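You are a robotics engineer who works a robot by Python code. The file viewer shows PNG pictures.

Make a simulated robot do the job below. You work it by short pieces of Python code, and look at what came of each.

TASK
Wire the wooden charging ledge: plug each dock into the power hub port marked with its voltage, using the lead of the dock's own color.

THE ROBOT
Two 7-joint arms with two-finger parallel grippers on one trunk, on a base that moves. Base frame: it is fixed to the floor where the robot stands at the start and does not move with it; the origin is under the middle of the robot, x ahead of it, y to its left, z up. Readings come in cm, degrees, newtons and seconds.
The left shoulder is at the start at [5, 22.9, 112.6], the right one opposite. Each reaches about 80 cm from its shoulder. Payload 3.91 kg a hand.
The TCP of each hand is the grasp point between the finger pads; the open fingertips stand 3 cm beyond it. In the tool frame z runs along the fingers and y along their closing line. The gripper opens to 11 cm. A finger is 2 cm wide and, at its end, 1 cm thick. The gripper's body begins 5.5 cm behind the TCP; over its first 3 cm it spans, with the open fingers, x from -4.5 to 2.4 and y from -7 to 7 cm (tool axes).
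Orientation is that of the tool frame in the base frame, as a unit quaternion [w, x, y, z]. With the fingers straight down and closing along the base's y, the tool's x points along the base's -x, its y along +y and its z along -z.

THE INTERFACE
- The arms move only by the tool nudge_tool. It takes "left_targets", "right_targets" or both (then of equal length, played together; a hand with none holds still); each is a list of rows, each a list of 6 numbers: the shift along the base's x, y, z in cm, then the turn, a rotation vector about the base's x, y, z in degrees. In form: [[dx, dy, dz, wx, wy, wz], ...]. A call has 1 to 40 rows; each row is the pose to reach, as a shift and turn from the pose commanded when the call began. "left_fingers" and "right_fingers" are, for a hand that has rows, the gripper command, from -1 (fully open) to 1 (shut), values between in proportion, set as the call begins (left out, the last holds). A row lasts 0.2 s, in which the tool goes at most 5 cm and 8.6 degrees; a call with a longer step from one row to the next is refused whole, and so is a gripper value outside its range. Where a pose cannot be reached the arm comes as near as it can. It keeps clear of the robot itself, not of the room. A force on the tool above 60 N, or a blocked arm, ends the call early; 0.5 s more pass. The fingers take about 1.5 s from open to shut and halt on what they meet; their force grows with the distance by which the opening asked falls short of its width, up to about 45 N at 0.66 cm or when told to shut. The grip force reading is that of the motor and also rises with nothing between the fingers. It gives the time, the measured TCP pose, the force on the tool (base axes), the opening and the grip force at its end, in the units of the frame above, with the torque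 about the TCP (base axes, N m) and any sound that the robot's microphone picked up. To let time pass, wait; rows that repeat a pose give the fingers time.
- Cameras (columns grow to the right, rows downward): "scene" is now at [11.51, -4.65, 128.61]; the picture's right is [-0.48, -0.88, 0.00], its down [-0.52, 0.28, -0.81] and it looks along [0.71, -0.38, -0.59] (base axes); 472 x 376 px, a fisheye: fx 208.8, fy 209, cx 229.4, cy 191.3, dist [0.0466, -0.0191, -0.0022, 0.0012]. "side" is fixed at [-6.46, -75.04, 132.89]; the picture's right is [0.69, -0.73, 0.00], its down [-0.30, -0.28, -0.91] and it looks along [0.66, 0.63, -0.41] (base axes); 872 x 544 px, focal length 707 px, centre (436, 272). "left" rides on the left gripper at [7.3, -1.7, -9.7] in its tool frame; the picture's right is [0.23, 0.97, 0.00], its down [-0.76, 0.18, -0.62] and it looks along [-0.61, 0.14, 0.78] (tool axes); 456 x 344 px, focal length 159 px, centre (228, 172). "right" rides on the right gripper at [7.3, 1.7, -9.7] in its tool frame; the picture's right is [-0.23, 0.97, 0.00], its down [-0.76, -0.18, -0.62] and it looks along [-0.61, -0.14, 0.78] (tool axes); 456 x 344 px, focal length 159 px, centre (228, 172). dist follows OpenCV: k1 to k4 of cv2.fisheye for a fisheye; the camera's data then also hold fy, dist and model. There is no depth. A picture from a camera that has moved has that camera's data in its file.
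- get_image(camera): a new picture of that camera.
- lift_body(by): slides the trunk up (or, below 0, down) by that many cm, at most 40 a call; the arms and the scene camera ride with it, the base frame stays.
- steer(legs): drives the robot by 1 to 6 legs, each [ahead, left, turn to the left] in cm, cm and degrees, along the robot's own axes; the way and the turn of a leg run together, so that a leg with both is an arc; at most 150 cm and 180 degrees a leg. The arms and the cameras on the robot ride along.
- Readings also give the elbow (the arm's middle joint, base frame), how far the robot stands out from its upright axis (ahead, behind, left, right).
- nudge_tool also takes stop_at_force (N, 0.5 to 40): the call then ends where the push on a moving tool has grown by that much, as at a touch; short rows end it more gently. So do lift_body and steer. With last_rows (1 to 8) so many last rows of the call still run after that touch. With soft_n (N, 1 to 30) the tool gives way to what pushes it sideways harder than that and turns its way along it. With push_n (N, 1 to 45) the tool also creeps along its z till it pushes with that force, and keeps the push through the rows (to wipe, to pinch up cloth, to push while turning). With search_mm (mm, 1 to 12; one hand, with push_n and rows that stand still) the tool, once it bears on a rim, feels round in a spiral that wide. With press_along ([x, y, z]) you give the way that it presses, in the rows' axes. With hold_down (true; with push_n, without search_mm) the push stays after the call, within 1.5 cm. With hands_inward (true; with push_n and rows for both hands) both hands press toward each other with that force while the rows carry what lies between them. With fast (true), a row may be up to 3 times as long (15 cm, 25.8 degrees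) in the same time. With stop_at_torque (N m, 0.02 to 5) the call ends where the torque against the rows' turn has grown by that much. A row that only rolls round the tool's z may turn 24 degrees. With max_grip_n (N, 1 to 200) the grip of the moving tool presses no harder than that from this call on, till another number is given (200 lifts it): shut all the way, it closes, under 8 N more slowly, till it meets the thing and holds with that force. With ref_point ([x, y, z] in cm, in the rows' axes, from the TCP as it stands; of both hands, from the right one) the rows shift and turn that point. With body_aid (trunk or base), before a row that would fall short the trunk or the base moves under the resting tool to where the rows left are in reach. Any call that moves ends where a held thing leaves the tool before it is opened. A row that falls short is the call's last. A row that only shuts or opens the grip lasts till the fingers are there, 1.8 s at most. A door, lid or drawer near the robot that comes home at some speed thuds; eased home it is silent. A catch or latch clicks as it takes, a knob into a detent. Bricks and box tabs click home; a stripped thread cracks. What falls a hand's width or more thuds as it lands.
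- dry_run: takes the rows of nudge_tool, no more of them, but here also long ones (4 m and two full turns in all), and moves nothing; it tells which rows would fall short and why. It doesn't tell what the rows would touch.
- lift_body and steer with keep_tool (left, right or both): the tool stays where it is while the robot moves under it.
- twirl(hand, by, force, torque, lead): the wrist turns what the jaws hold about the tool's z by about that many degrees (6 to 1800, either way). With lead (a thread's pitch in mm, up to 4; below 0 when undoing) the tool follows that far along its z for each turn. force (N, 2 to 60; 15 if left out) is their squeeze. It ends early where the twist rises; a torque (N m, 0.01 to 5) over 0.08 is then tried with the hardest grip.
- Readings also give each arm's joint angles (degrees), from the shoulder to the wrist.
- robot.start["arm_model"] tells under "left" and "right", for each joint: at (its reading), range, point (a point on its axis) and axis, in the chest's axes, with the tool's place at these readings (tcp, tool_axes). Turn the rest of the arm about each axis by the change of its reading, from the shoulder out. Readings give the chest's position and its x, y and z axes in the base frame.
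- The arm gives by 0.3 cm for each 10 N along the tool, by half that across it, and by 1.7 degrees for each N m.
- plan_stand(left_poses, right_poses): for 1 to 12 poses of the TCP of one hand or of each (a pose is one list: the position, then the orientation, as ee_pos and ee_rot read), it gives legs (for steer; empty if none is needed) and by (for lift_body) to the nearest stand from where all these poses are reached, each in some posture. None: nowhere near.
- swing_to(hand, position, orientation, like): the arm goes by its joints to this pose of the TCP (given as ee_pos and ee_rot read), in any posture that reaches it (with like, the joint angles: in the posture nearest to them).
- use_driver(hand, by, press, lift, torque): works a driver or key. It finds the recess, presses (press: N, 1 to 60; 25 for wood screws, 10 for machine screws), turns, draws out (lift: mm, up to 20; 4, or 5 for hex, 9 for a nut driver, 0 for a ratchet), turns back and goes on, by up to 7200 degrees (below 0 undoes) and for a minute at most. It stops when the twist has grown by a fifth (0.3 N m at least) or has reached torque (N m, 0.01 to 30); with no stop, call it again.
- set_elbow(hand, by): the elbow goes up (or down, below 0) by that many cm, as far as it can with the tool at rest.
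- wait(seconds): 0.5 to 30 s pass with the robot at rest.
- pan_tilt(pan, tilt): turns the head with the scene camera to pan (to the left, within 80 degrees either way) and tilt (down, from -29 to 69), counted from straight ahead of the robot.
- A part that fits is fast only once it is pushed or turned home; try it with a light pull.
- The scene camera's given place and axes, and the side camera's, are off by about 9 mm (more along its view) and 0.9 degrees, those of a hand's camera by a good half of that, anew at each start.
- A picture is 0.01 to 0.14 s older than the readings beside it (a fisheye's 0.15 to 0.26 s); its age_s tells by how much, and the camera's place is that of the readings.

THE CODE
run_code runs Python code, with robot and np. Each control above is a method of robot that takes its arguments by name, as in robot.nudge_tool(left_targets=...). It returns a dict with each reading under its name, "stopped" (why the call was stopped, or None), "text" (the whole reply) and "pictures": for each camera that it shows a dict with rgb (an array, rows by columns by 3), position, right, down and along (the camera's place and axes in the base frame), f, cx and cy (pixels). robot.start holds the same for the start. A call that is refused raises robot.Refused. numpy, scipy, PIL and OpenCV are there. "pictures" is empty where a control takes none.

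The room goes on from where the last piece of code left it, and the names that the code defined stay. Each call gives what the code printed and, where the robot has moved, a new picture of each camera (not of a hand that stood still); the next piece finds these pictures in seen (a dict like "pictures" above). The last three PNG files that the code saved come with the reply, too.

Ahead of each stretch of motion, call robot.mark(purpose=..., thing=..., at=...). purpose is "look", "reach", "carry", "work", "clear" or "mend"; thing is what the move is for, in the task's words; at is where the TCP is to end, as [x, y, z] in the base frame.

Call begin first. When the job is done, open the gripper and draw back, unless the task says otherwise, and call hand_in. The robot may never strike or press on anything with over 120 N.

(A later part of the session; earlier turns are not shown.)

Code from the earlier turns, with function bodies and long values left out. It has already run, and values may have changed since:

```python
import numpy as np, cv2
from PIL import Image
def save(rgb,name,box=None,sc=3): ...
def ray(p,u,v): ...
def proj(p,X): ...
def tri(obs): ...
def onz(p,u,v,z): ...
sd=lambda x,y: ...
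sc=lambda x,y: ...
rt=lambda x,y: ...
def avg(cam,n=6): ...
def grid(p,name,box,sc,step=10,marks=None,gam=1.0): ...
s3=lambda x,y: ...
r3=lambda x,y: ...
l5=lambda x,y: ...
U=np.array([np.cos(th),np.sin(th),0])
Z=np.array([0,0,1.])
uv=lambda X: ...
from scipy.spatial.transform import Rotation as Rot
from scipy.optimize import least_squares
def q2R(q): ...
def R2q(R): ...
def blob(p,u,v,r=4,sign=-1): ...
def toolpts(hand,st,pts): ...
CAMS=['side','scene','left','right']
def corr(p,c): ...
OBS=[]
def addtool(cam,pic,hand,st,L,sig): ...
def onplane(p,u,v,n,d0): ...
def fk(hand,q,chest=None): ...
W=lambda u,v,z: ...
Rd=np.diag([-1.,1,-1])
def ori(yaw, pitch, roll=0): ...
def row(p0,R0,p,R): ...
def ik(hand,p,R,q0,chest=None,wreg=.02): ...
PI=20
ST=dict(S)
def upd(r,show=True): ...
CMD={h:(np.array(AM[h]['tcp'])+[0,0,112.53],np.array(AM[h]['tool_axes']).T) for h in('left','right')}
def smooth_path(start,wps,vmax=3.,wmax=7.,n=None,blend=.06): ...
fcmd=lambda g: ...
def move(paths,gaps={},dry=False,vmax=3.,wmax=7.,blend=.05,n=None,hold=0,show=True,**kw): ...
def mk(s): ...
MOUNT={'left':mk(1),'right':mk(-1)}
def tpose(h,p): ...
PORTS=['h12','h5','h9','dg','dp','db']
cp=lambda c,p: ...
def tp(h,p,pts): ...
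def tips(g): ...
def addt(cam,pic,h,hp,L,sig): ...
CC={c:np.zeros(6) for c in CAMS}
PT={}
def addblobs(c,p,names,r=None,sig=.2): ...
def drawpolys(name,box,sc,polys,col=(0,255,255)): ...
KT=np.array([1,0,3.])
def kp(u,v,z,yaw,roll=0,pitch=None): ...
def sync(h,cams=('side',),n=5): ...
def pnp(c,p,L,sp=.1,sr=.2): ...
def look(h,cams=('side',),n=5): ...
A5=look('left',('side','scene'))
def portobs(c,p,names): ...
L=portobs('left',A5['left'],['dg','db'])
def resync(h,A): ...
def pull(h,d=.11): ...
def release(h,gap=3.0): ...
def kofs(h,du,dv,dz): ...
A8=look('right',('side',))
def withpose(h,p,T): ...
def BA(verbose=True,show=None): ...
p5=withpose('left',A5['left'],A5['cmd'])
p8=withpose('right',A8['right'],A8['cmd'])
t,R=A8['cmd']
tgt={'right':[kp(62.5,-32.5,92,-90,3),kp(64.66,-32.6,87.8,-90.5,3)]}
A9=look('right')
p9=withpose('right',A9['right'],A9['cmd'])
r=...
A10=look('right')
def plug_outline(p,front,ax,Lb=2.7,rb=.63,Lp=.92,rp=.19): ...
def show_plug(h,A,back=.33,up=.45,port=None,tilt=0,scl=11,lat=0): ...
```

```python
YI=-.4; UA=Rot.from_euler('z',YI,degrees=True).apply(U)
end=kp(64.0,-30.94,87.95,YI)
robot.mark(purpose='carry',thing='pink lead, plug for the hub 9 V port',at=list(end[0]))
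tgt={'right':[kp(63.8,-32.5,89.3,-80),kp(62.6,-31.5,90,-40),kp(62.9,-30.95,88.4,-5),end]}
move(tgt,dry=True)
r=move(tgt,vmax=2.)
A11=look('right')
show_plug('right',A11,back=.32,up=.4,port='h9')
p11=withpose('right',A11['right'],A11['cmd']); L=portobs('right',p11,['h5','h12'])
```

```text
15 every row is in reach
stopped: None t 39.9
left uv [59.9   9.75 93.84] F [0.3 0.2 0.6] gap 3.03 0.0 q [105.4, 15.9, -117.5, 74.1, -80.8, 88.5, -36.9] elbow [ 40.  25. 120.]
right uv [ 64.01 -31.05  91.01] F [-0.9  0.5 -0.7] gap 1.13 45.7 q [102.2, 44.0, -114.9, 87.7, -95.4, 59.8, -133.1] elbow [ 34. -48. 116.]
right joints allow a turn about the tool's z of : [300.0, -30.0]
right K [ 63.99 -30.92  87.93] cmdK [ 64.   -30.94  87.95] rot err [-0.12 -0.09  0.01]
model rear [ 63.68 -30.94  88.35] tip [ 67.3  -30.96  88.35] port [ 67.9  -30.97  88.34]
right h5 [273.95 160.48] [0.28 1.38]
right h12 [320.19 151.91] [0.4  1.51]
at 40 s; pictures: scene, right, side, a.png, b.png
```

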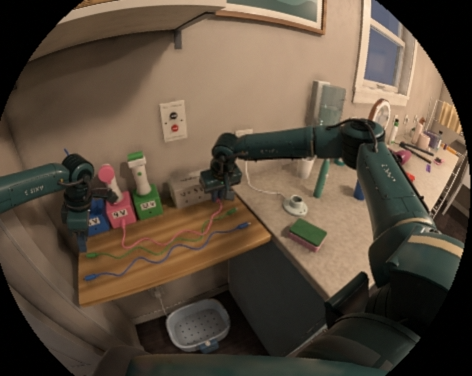

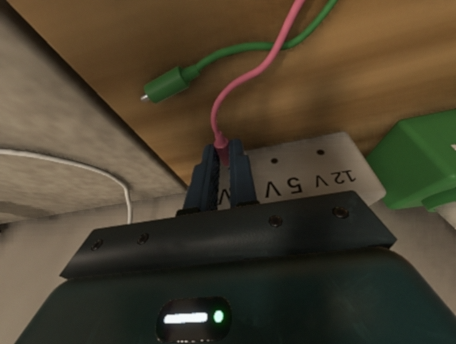

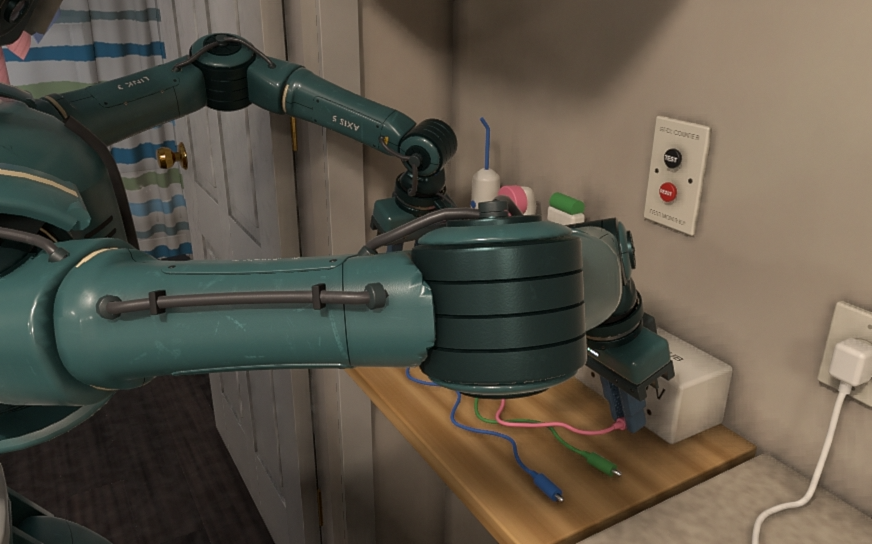

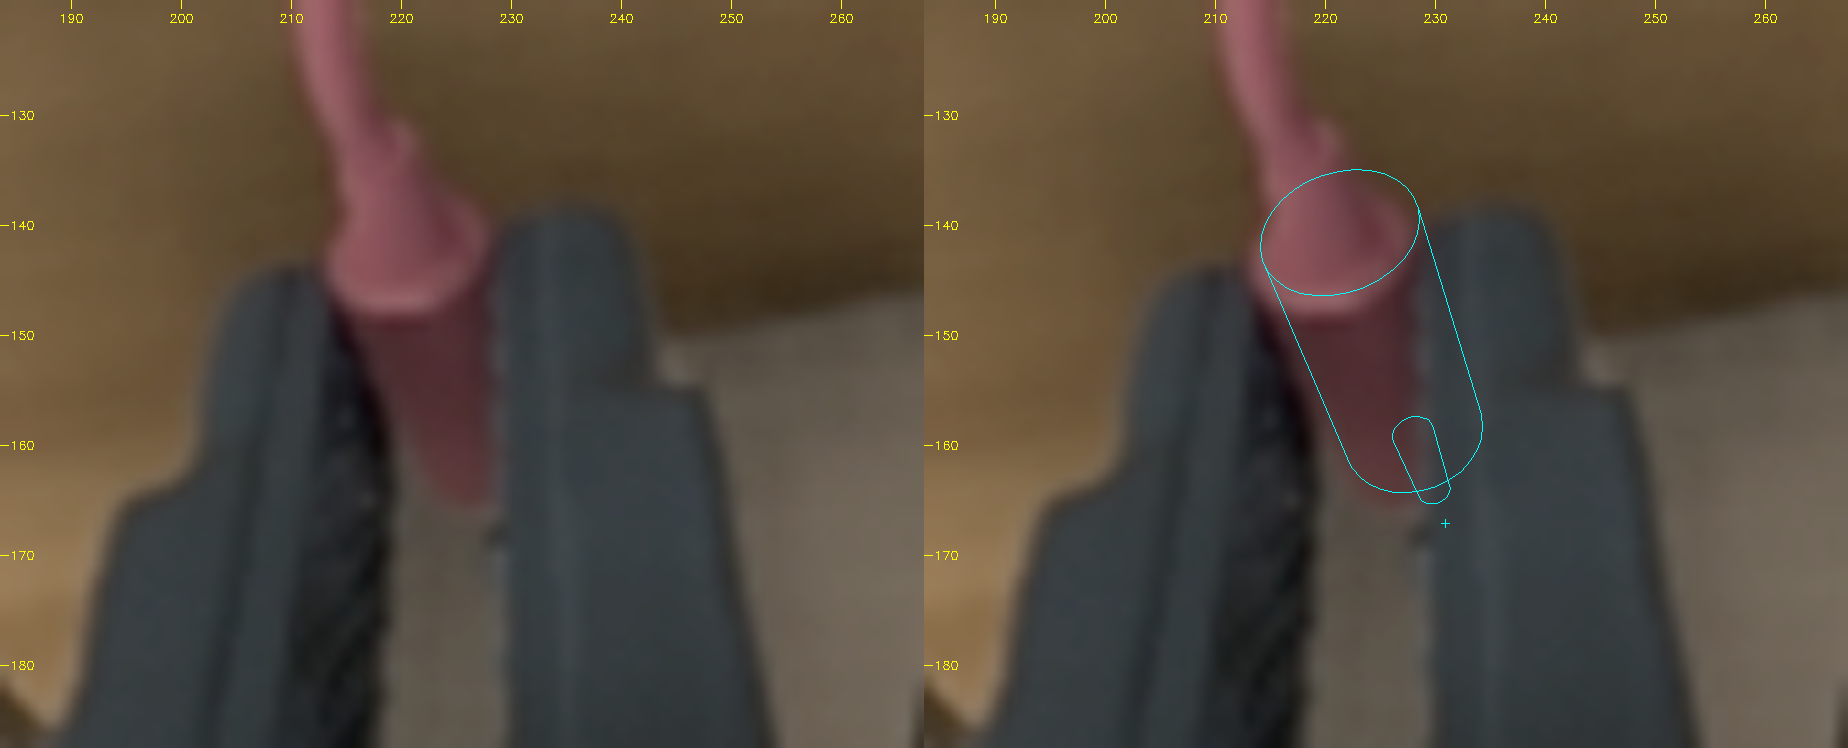

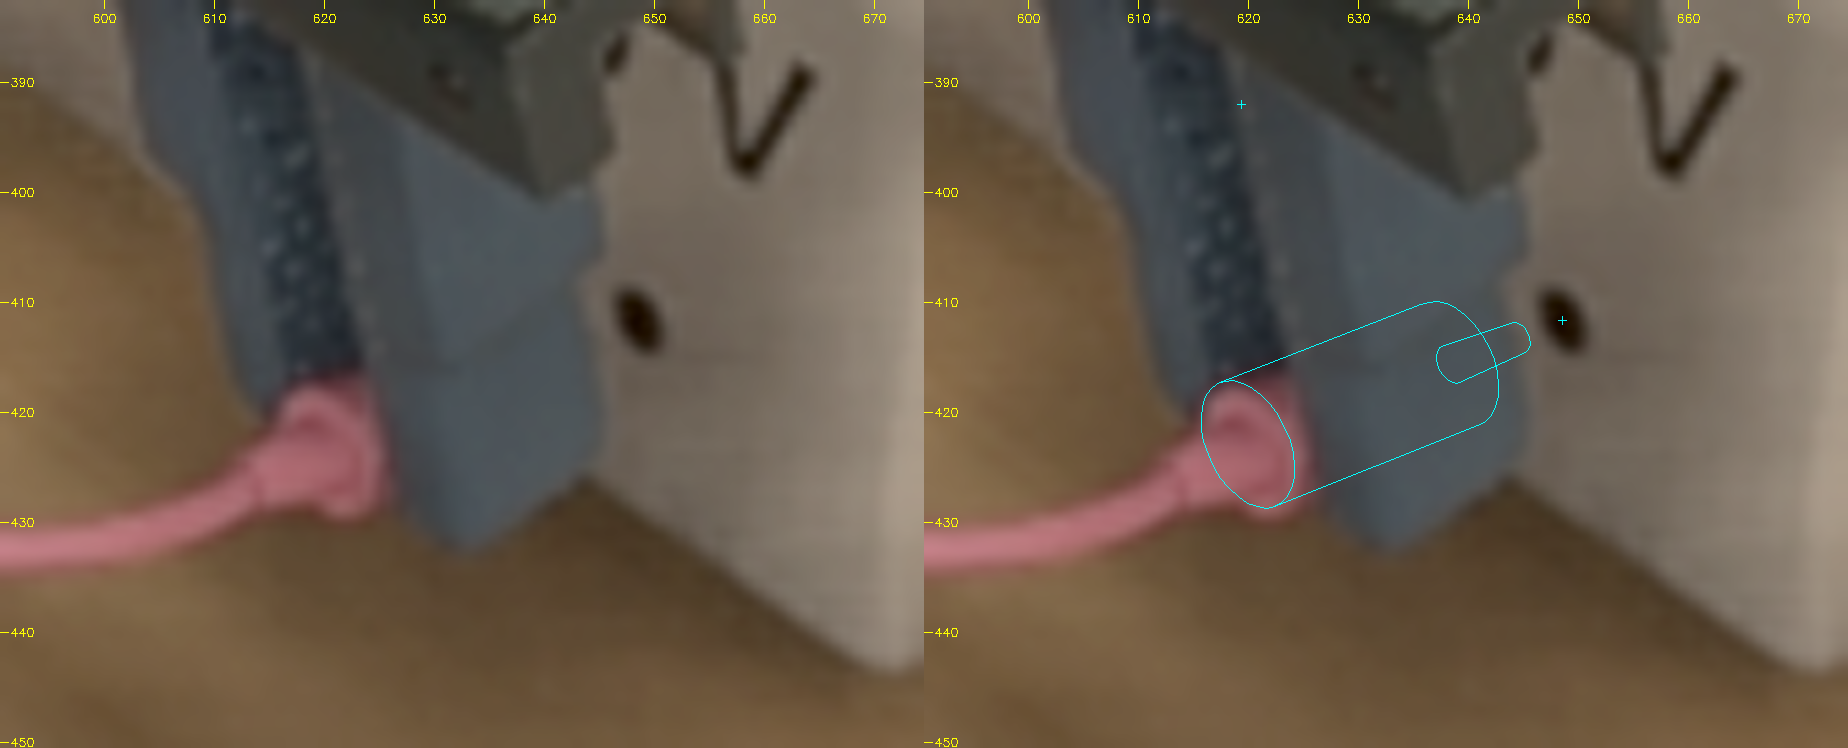

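```python
q11=pnp('right',p11,L)
X,e=tri([(q11,220.4,142.4),(cp('side',A11['side']),620.3,423.6)]); print(uv(X).round(2),e)
def insert(h,port,rear,what,dz=0):
    d=PT[port]-UA*(3.62-.05)-rear+Z*dz; print('to mouth',uv(d).round(2))
    assert np.linalg.norm(d)<1.6
    t,R=CMD[h]
    robot.mark(purpose='work',thing=what,at=list(t+d+UA*.85))
    r=move({h:[(t+d-UA*(d@UA)*.6,R),(t+d,R)]},n=3,show=False)
    print('F',uv(np.array(r[h+'_wrist_force'])).round(1))
    r=upd(robot.nudge_tool(**{h+'_targets':[[0]*6]*4},push_n=15,search_mm=2.5,press_along=[float(x) for x in UA]))
    A=look(h); resync(h,A); A['cmd']=CMD[h]; return r,A
r,A12=insert('right','h9',X,'pink lead into the hub 9 V port')
show_plug('right',A12,back=.32,up=.4,port='h9')
```

```text
before [-0.9 -4.6 -1.3 -5. ] after [ 0.1 -0.1 -0.2 -0.2] x [-0.02 -0.1   0.01  0.11 -0.03 -0.06]
[ 63.67 -31.04  88.35] [array([-0.1, -0.3]), array([ 0.2, -0.2])]
to mouth [ 0.67  0.09 -0.  ]
F [-1.1 -0.4 -1.6]
stopped: stopped in row 4 (right hand): it sank and bears again, or is held from two sides; the commanded pose is now the measured one t 44.4
left uv [59.88  9.77 93.87] F [-0.3  0.   0. ] gap 3.03 0.1 q [105.4, 15.9, -117.5, 74.1, -80.8, 88.5, -36.9] elbow [ 40.  25. 120.]
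right uv [ 65.66 -30.87  91.29] F [-5.7 -1.9  1.5] gap 1.13 44.9 q [100.6, 39.1, -113.0, 77.9, -89.0, 64.5, -140.1] elbow [ 36. -46. 117.]
left_mean force : [-0.08, 0.05, -0.03]
right_mean force : [-7.2, 1.55, 0.49]
right joints allow a turn about the tool's z of : [310.0, -30.0]
the right tool went since the first touch : [0.83, -0.23, 0.19]
heard : snap
stopped in row 4 (right hand) : it sank and bears again, or is held from two sides; the commanded pose is now the measured one
right K [ 65.42 -31.03  88.22] cmdK [ 64.67 -30.85  87.95] rot err [ 0.48  4.66 -0.25]
model rear [ 65.17 -30.96  88.6 ] tip [ 68.78 -31.01  88.31] port [ 67.9  -30.97  88.34]
at 44 s; pictures: scene, right, side, a.png, b.png
```

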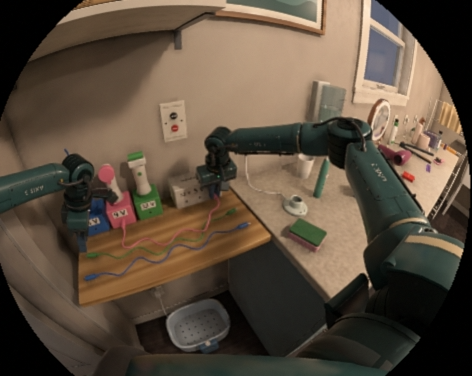

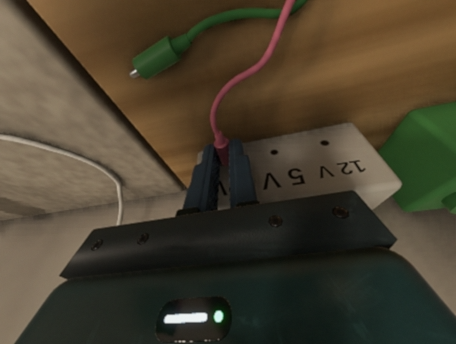

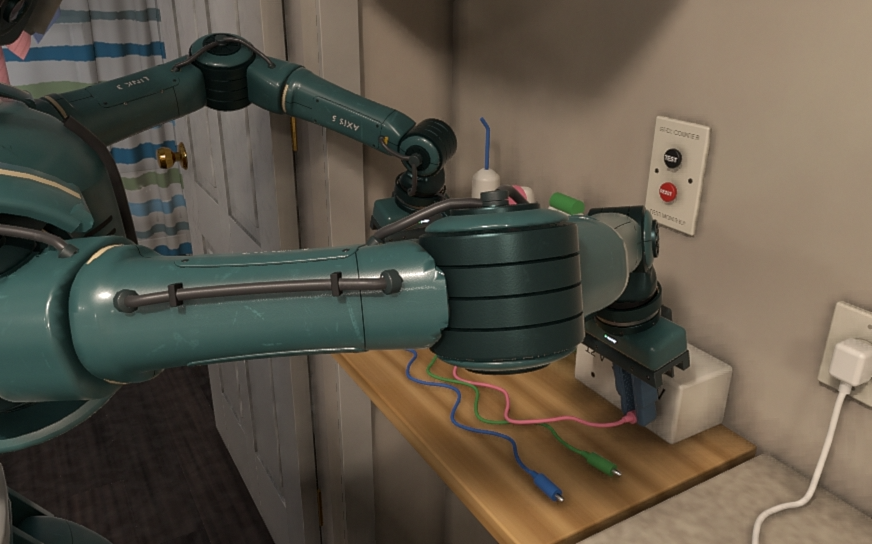

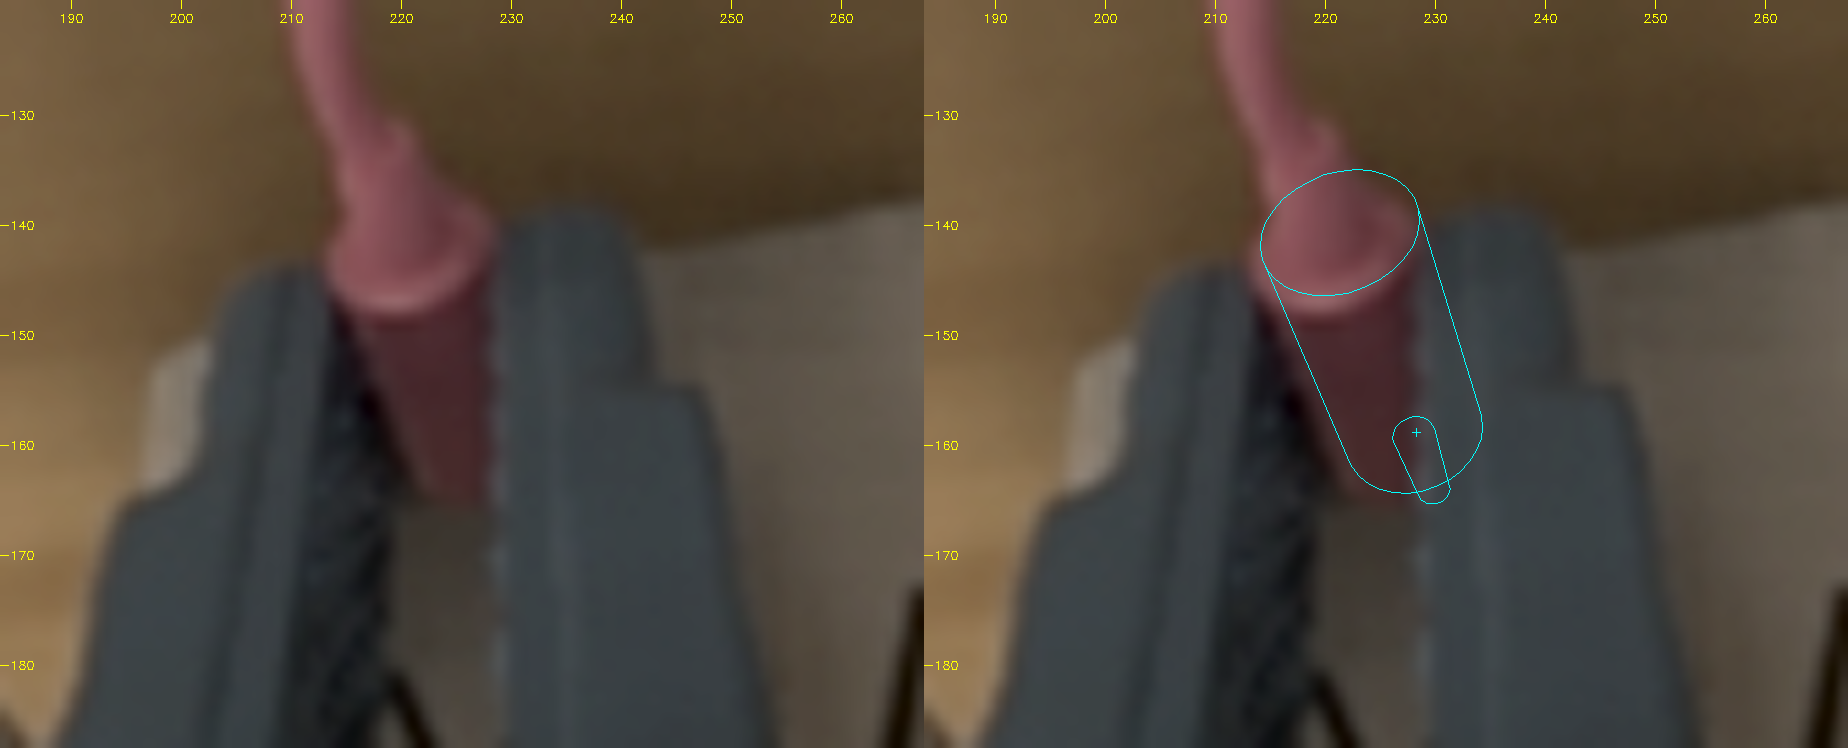

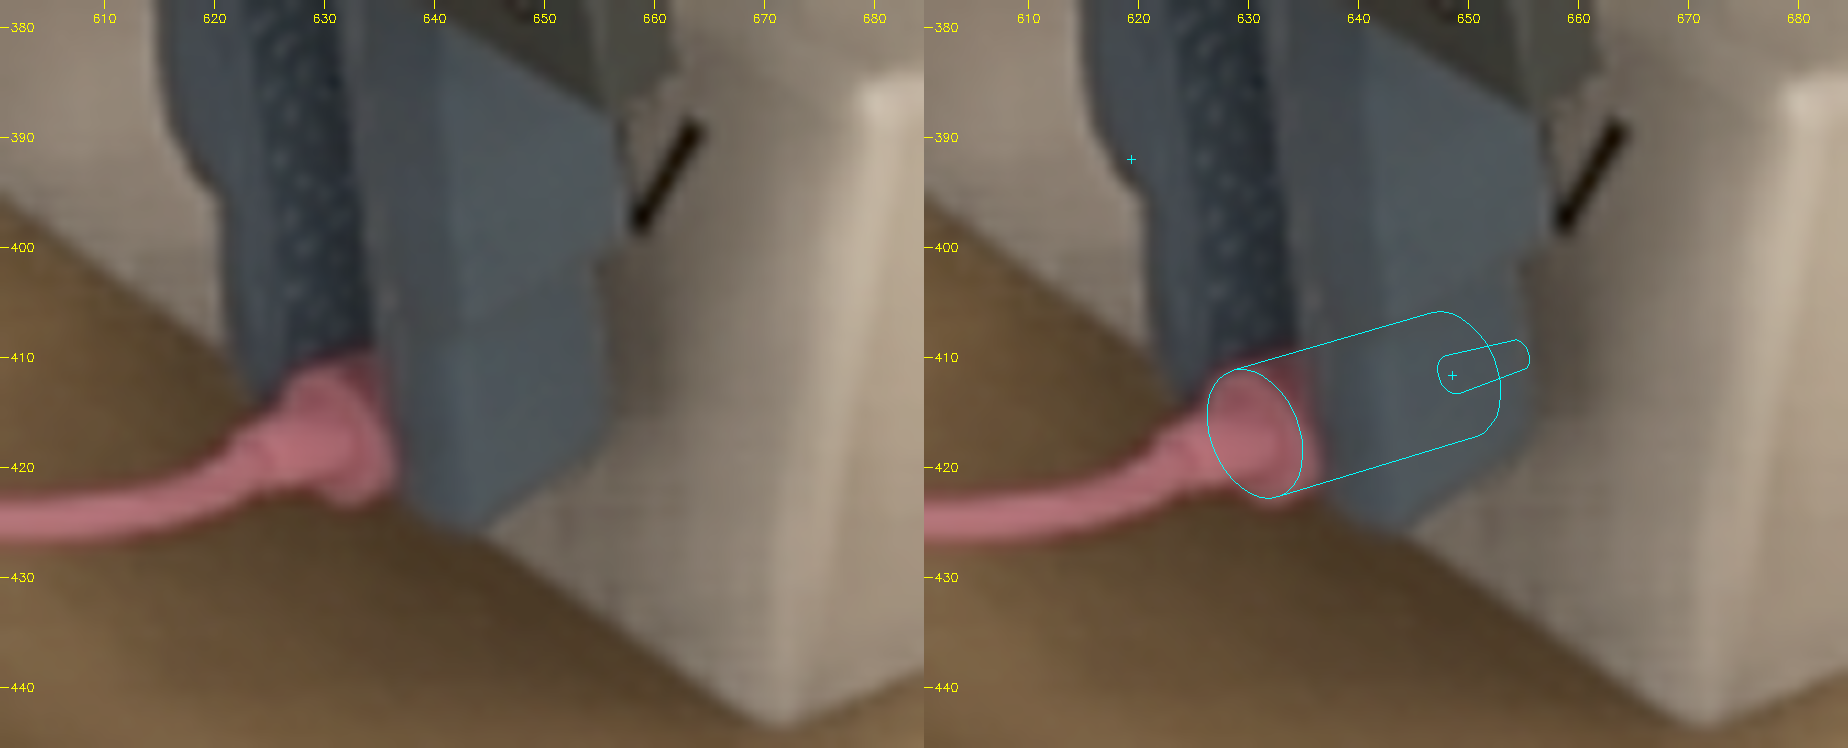

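```python
def fnow(h,n=6):
    Fs=[]
    for i in range(n):
        r=robot.get_image(camera=h)
        if h+'_wrist_force' in r: Fs.append(r[h+'_wrist_force'])
    return uv(np.mean(Fs,0)) if Fs else uv(np.array(ST[h+'_wrist_force']))
def testpull(h,what):
    F=fnow(h); d=float(np.clip((3.0-F[0])/30,.08,.32)); print('F before',F.round(1),'d',round(d,2))
    robot.mark(purpose='work',thing=what+', light test pull',at=list(CMD[h][0]-UA*d))
    return pull(h,d)
r=testpull('right','pink plug in the hub')
```

```text
F before [-5.7 -1.9  1.5] d 0.29
pull: mean F [2.2 0.4 0.8] end F [3.  0.3 0.5] pos [ 65.63 -30.88  91.27] heard None None
at 45 s; pictures: scene, side
```

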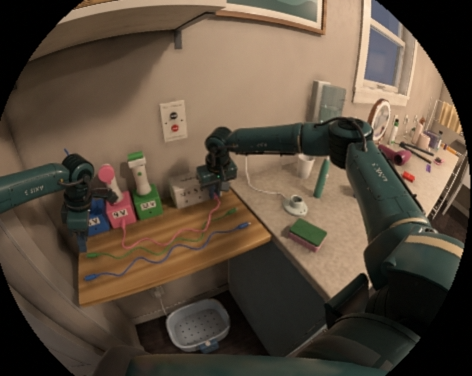

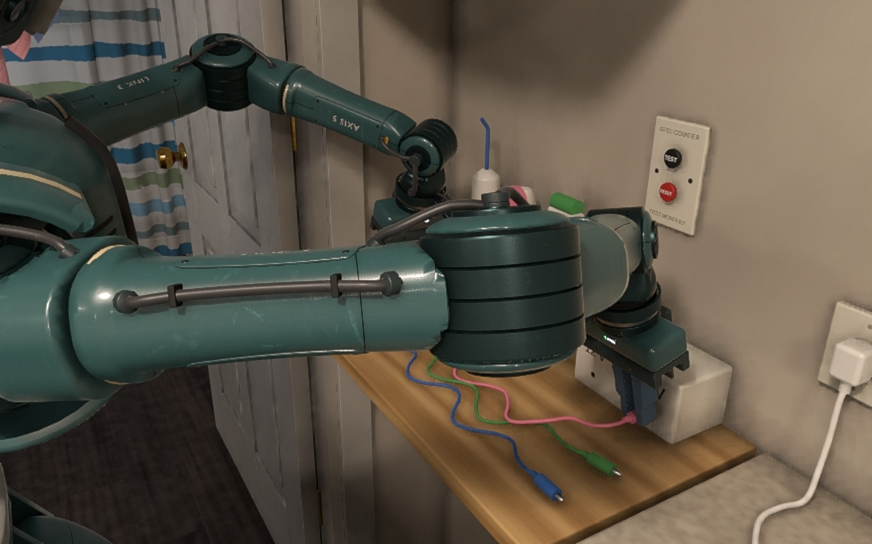

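```python
hov=kp(59.0,-32.5,90.5,-90)
robot.mark(purpose='clear',thing='pink plug in the hub',at=list(kofs('right',-1.5,0,3.8)[0]))
r=release('right'); print(r['right_finger_gap'],r.get('heard'),r['stopped'])
robot.mark(purpose='reach',thing='green lead, right plug',at=list(kp(59,-32.5,86.2,-90)[0]))
tgt={'right':[kofs('right',-1.5,0,3.6),kp(61,-32,92,-45),hov]}
move(tgt,dry=True)
r=move(tgt,vmax=2.5)
A13=look('right',('side','scene','left'))
for k,b,s_ in L: OBS.append(('right',p11,k,b,.25))
OBS.append(('right',p9,'pRr',np.array([228.2,126.3]),.6)); OBS.append(('right',p9,'pRf',np.array([231.8,147.3]),.6)); OBS.append(('right',p9,'h9',np.array([258.2,120.7]),.7))
s=BA(show=PORTS+['bRr','bRf','gRr','gRf'])
p13=A13['right']
grid(p13,'a.png',(100,0,400,190),5,10,gam=.7,marks=[proj(cp('right',p13),X) for X in [PT[k] for k in PT]+tp('right',p13,tips(3))])
grid(A13['side'],'b.png',(490,350,700,520),7,10,gam=.8,marks=[proj(cp('side',A13['side']),PT[k]) for k in PT])
grid(A13['scene'],'c.png',(70,170,280,310),7,10,gam=.8)
```

```text
3.07 None None
17 every row is in reach
stopped: None t 49.8
left uv [59.9   9.75 93.83] F [-0.4  0.3  0.1] gap 3.03 0.0 q [105.4, 15.9, -117.5, 74.1, -80.8, 88.5, -36.8] elbow [ 40.  25. 120.]
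right uv [ 59.24 -32.41  93.54] F [ 0.7 -0.7 -0.1] gap 3.07 0.0 q [106.4, 34.7, -117.8, 83.1, -88.7, 87.9, -44.9] elbow [ 37. -44. 119.]
right joints allow a turn about the tool's z of : [220.0, -120.0]
right K [ 59.23 -32.44  90.5 ] cmdK [ 59.  -32.5  90.5] rot err [-0.24 -0.1   0.02]
chi2 124.30824593883003 219
side [ 0.36  0.8  -0.57  1.01  0.46 -0.3 ] [0.06 0.06 0.07 0.04 0.04 0.05]
scene [ 0.35 -0.52 -1.06  0.1   0.01 -0.61] [0.21 0.15 0.1  0.19 0.23 0.13]
left [-0.28  0.08 -0.6  -0.43 -0.35 -0.1 ] [0.05 0.05 0.05 0.16 0.13 0.09]
right [0.25 0.03 0.11 0.11 0.25 0.14] [0.05 0.05 0.05 0.13 0.13 0.12]
h12 [ 67.96 -22.    88.4 ] [0.04 0.03 0.04]
h5 [ 67.92 -26.49  88.4 ] [0.04 0.03 0.04]
h9 [ 67.88 -30.98  88.39] [0.04 0.03 0.04]
dg [ 68.04 -10.02  88.39] [0.04 0.03 0.04]
dp [68.1  -1.05 88.4 ] [0.05 0.04 0.04]
db [68.17  7.95 88.4 ] [0.05 0.04 0.04]
bRr [ 52.04 -32.04  86.59] [0.06 0.05 0.06]
bRf [ 51.95 -34.75  86.69] [0.06 0.05 0.07]
gRr [ 59.04 -32.05  86.58] [0.06 0.05 0.06]
gRf [ 58.9  -34.76  86.71] [0.06 0.05 0.07]
at 50 s; pictures: scene, right, side, a.png, b.png, c.png
```

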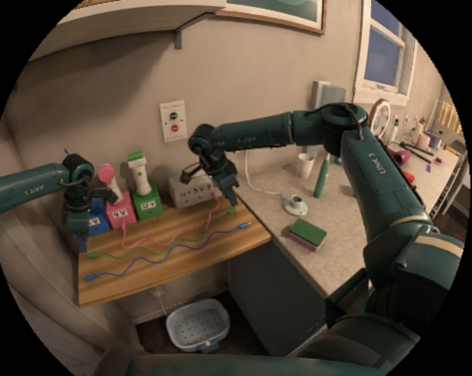

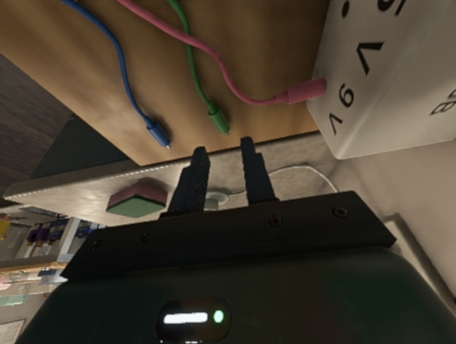

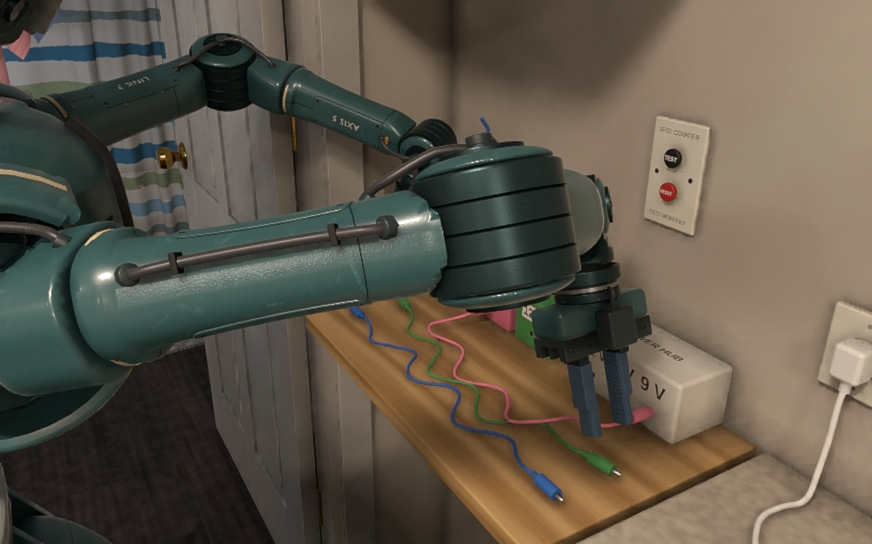

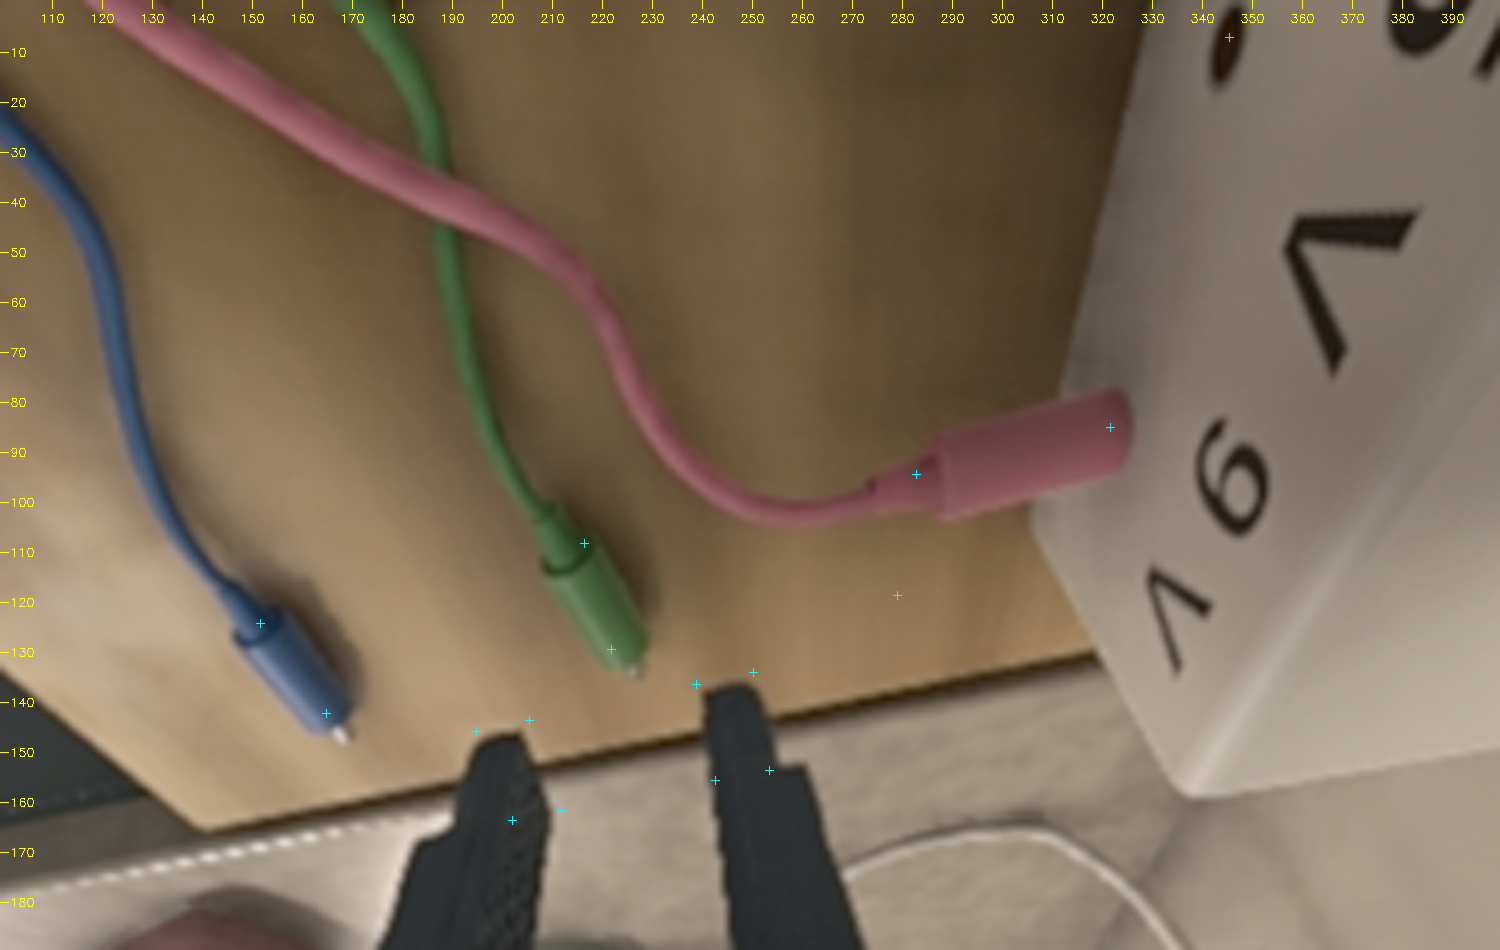

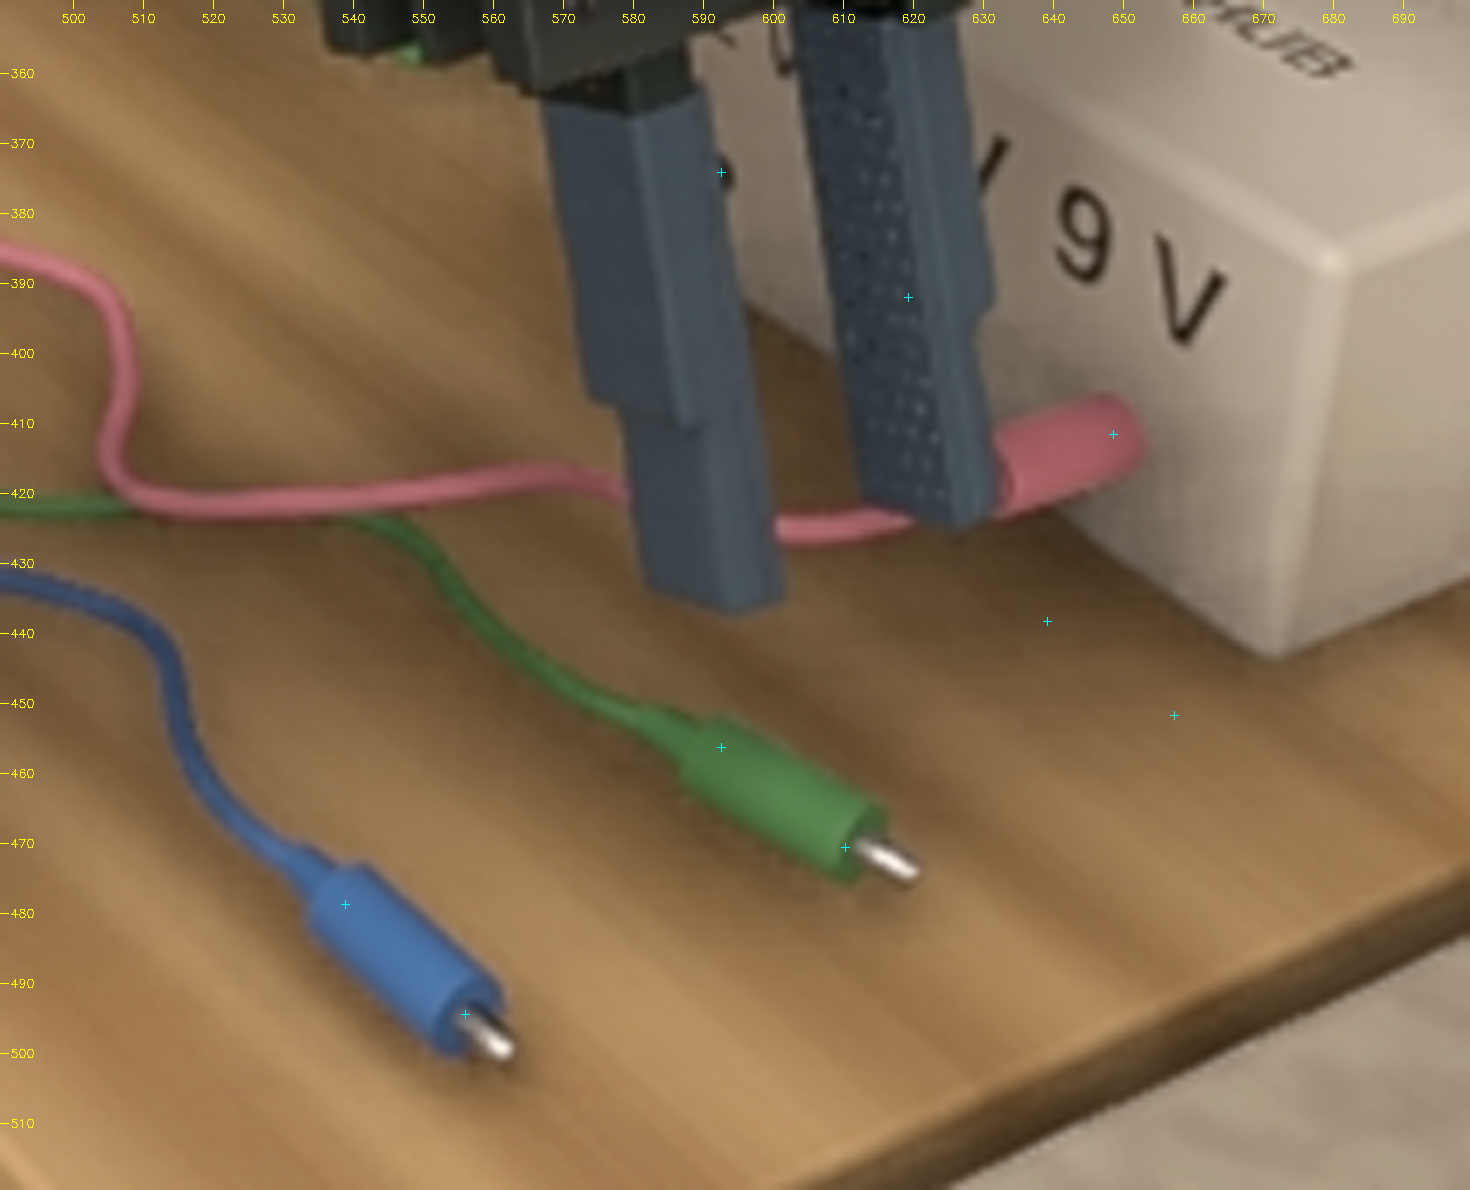

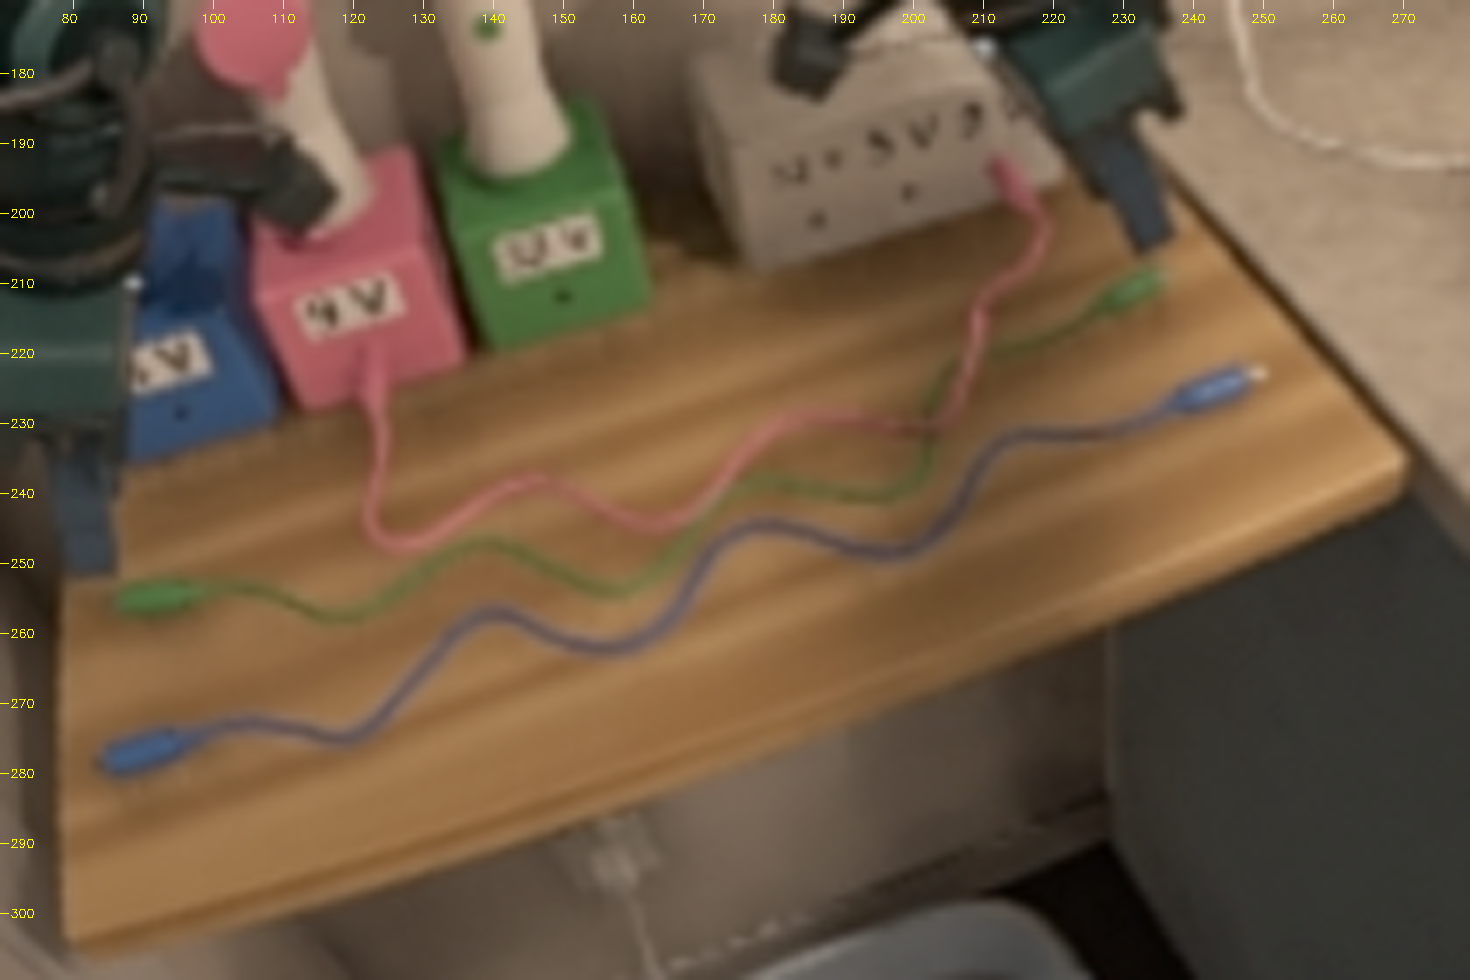

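```python
def true_pose(h,q):
    c=CC[h]; R2=np.array([q['right'],q['down'],q['along']]).T; R=R2@Rot.from_rotvec(np.radians(c[3:])).as_matrix().T
    p={'position':q['position']-R@c[:3]}; p['right'],p['down'],p['along']=R.T; return tpose(h,p)
q13=pnp('right',p13,[('h5',blob(p13,345,9,8),.6),('bRr',(151.2,124.7),.5),('bRf',(164.8,142.8),.5),('h9',(322,85.6),1)])
T=true_pose('right',q13); print('true K',uv(T[0]+T[1]@KT).round(2),np.round(row(*CMD['right'],*T),2))
Xr,e=tri([(q13,214,110.5),(cp('side',A13['side']),591.7,457.3)]); print(uv(Xr).round(2),e)
Xf,e=tri([(q13,223.8,130),(cp('side',A13['side']),612.4,470.3)]); print(uv(Xf).round(2),e)
a=uv(Xf-Xr); print('yaw',np.degrees(np.arctan2(a[1],a[0])))
for w,z in [((260,102),88.1),((243,99),87.8),((228,80),87.5),((215,53),87.3),((188,38),87)]: print(uv(onz(q13,*w,z)).round(1))
```

```text
before [ 0.2 -1.8  0.8 -1.1 -0.  -1.4 -0.4 -0.6] after [ 0.1 -0.1  0.5  0.1 -0.3 -0.2 -0.5  0.2] x [ 0.   -0.05  0.01  0.05  0.02  0.01]
true K [ 59.24 -32.42  90.44] [ 0.25  0.02 -0.06 -0.2  -0.14  0.04]
[ 58.79 -32.16  86.62] [array([0.2, 0.1]), array([-0.2,  0. ])]
[ 59.12 -34.83  86.69] [array([0., 0.]), array([0.1, 0. ])]
yaw -82.94987227277355
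[ 63.1 -31.3  88.1]
[ 61.7 -30.9  87.8]
[ 60.8 -29.1  87.5]
[ 60.3 -27.2  87.3]
[ 58.8 -26.1  87. ]
at 50 s; pictures: none, as the robot has not moved
```

```python
CMD['right']=(T[0]+Z*.02,T[1])
def grasp(h,u,v,yaw,z=86.17,gap=None):
    r=move({h:[kp(u,v,88.2,yaw)+(1.6,),kp(u,v,z,yaw)+(.8,)]},{} if gap is None else {h:gap},show=False)
    F=uv(np.array(r[h+'_wrist_force'])); print('down',r['stopped'],F.round(1))
    if r['stopped'] is None and np.linalg.norm(F)<5:
        r=upd(robot.nudge_tool(**{h+'_targets':[[0]*6],h+'_fingers':1}))
    return r
robot.mark(purpose='reach',thing='green lead, right plug',at=list(kp(58.85,-32.47,86.17,-84)[0]))
r=grasp('right',58.85,-32.47,-84,gap=2.5)
A14=look('right')
show_plug('right',A14,back=.33,up=.47)
```

```text
down None [-0.2 -0.2  0.1]
stopped: None t 52.0
left uv [59.9   9.76 93.83] F [ 0.6  0.8 -0.1] gap 3.03 0.1 q [105.4, 15.9, -117.5, 74.1, -80.8, 88.5, -36.9] elbow [ 40.  25. 120.]
right uv [ 58.68 -32.46  89.33] F [-0.7 -0.4  0.3] gap 1.13 45.3 q [102.4, 35.5, -119.2, 85.3, -92.9, 82.7, -47.5] elbow [ 37. -45. 117.]
left_mean force : [0.12, -0.17, -0.04]
right_mean force : [-0.07, -0.11, 0.06]
right joints allow a turn about the tool's z of : [220.0, -120.0]
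right K [ 58.7  -32.4   86.03] cmdK [ 58.85 -32.47  86.17] rot err [-0.04  0.28  0.14]
model rear [ 58.82 -32.14  86.64] tip [ 59.19 -35.74  86.64] port None
at 52 s; pictures: scene, right, side, a.png, b.png
```

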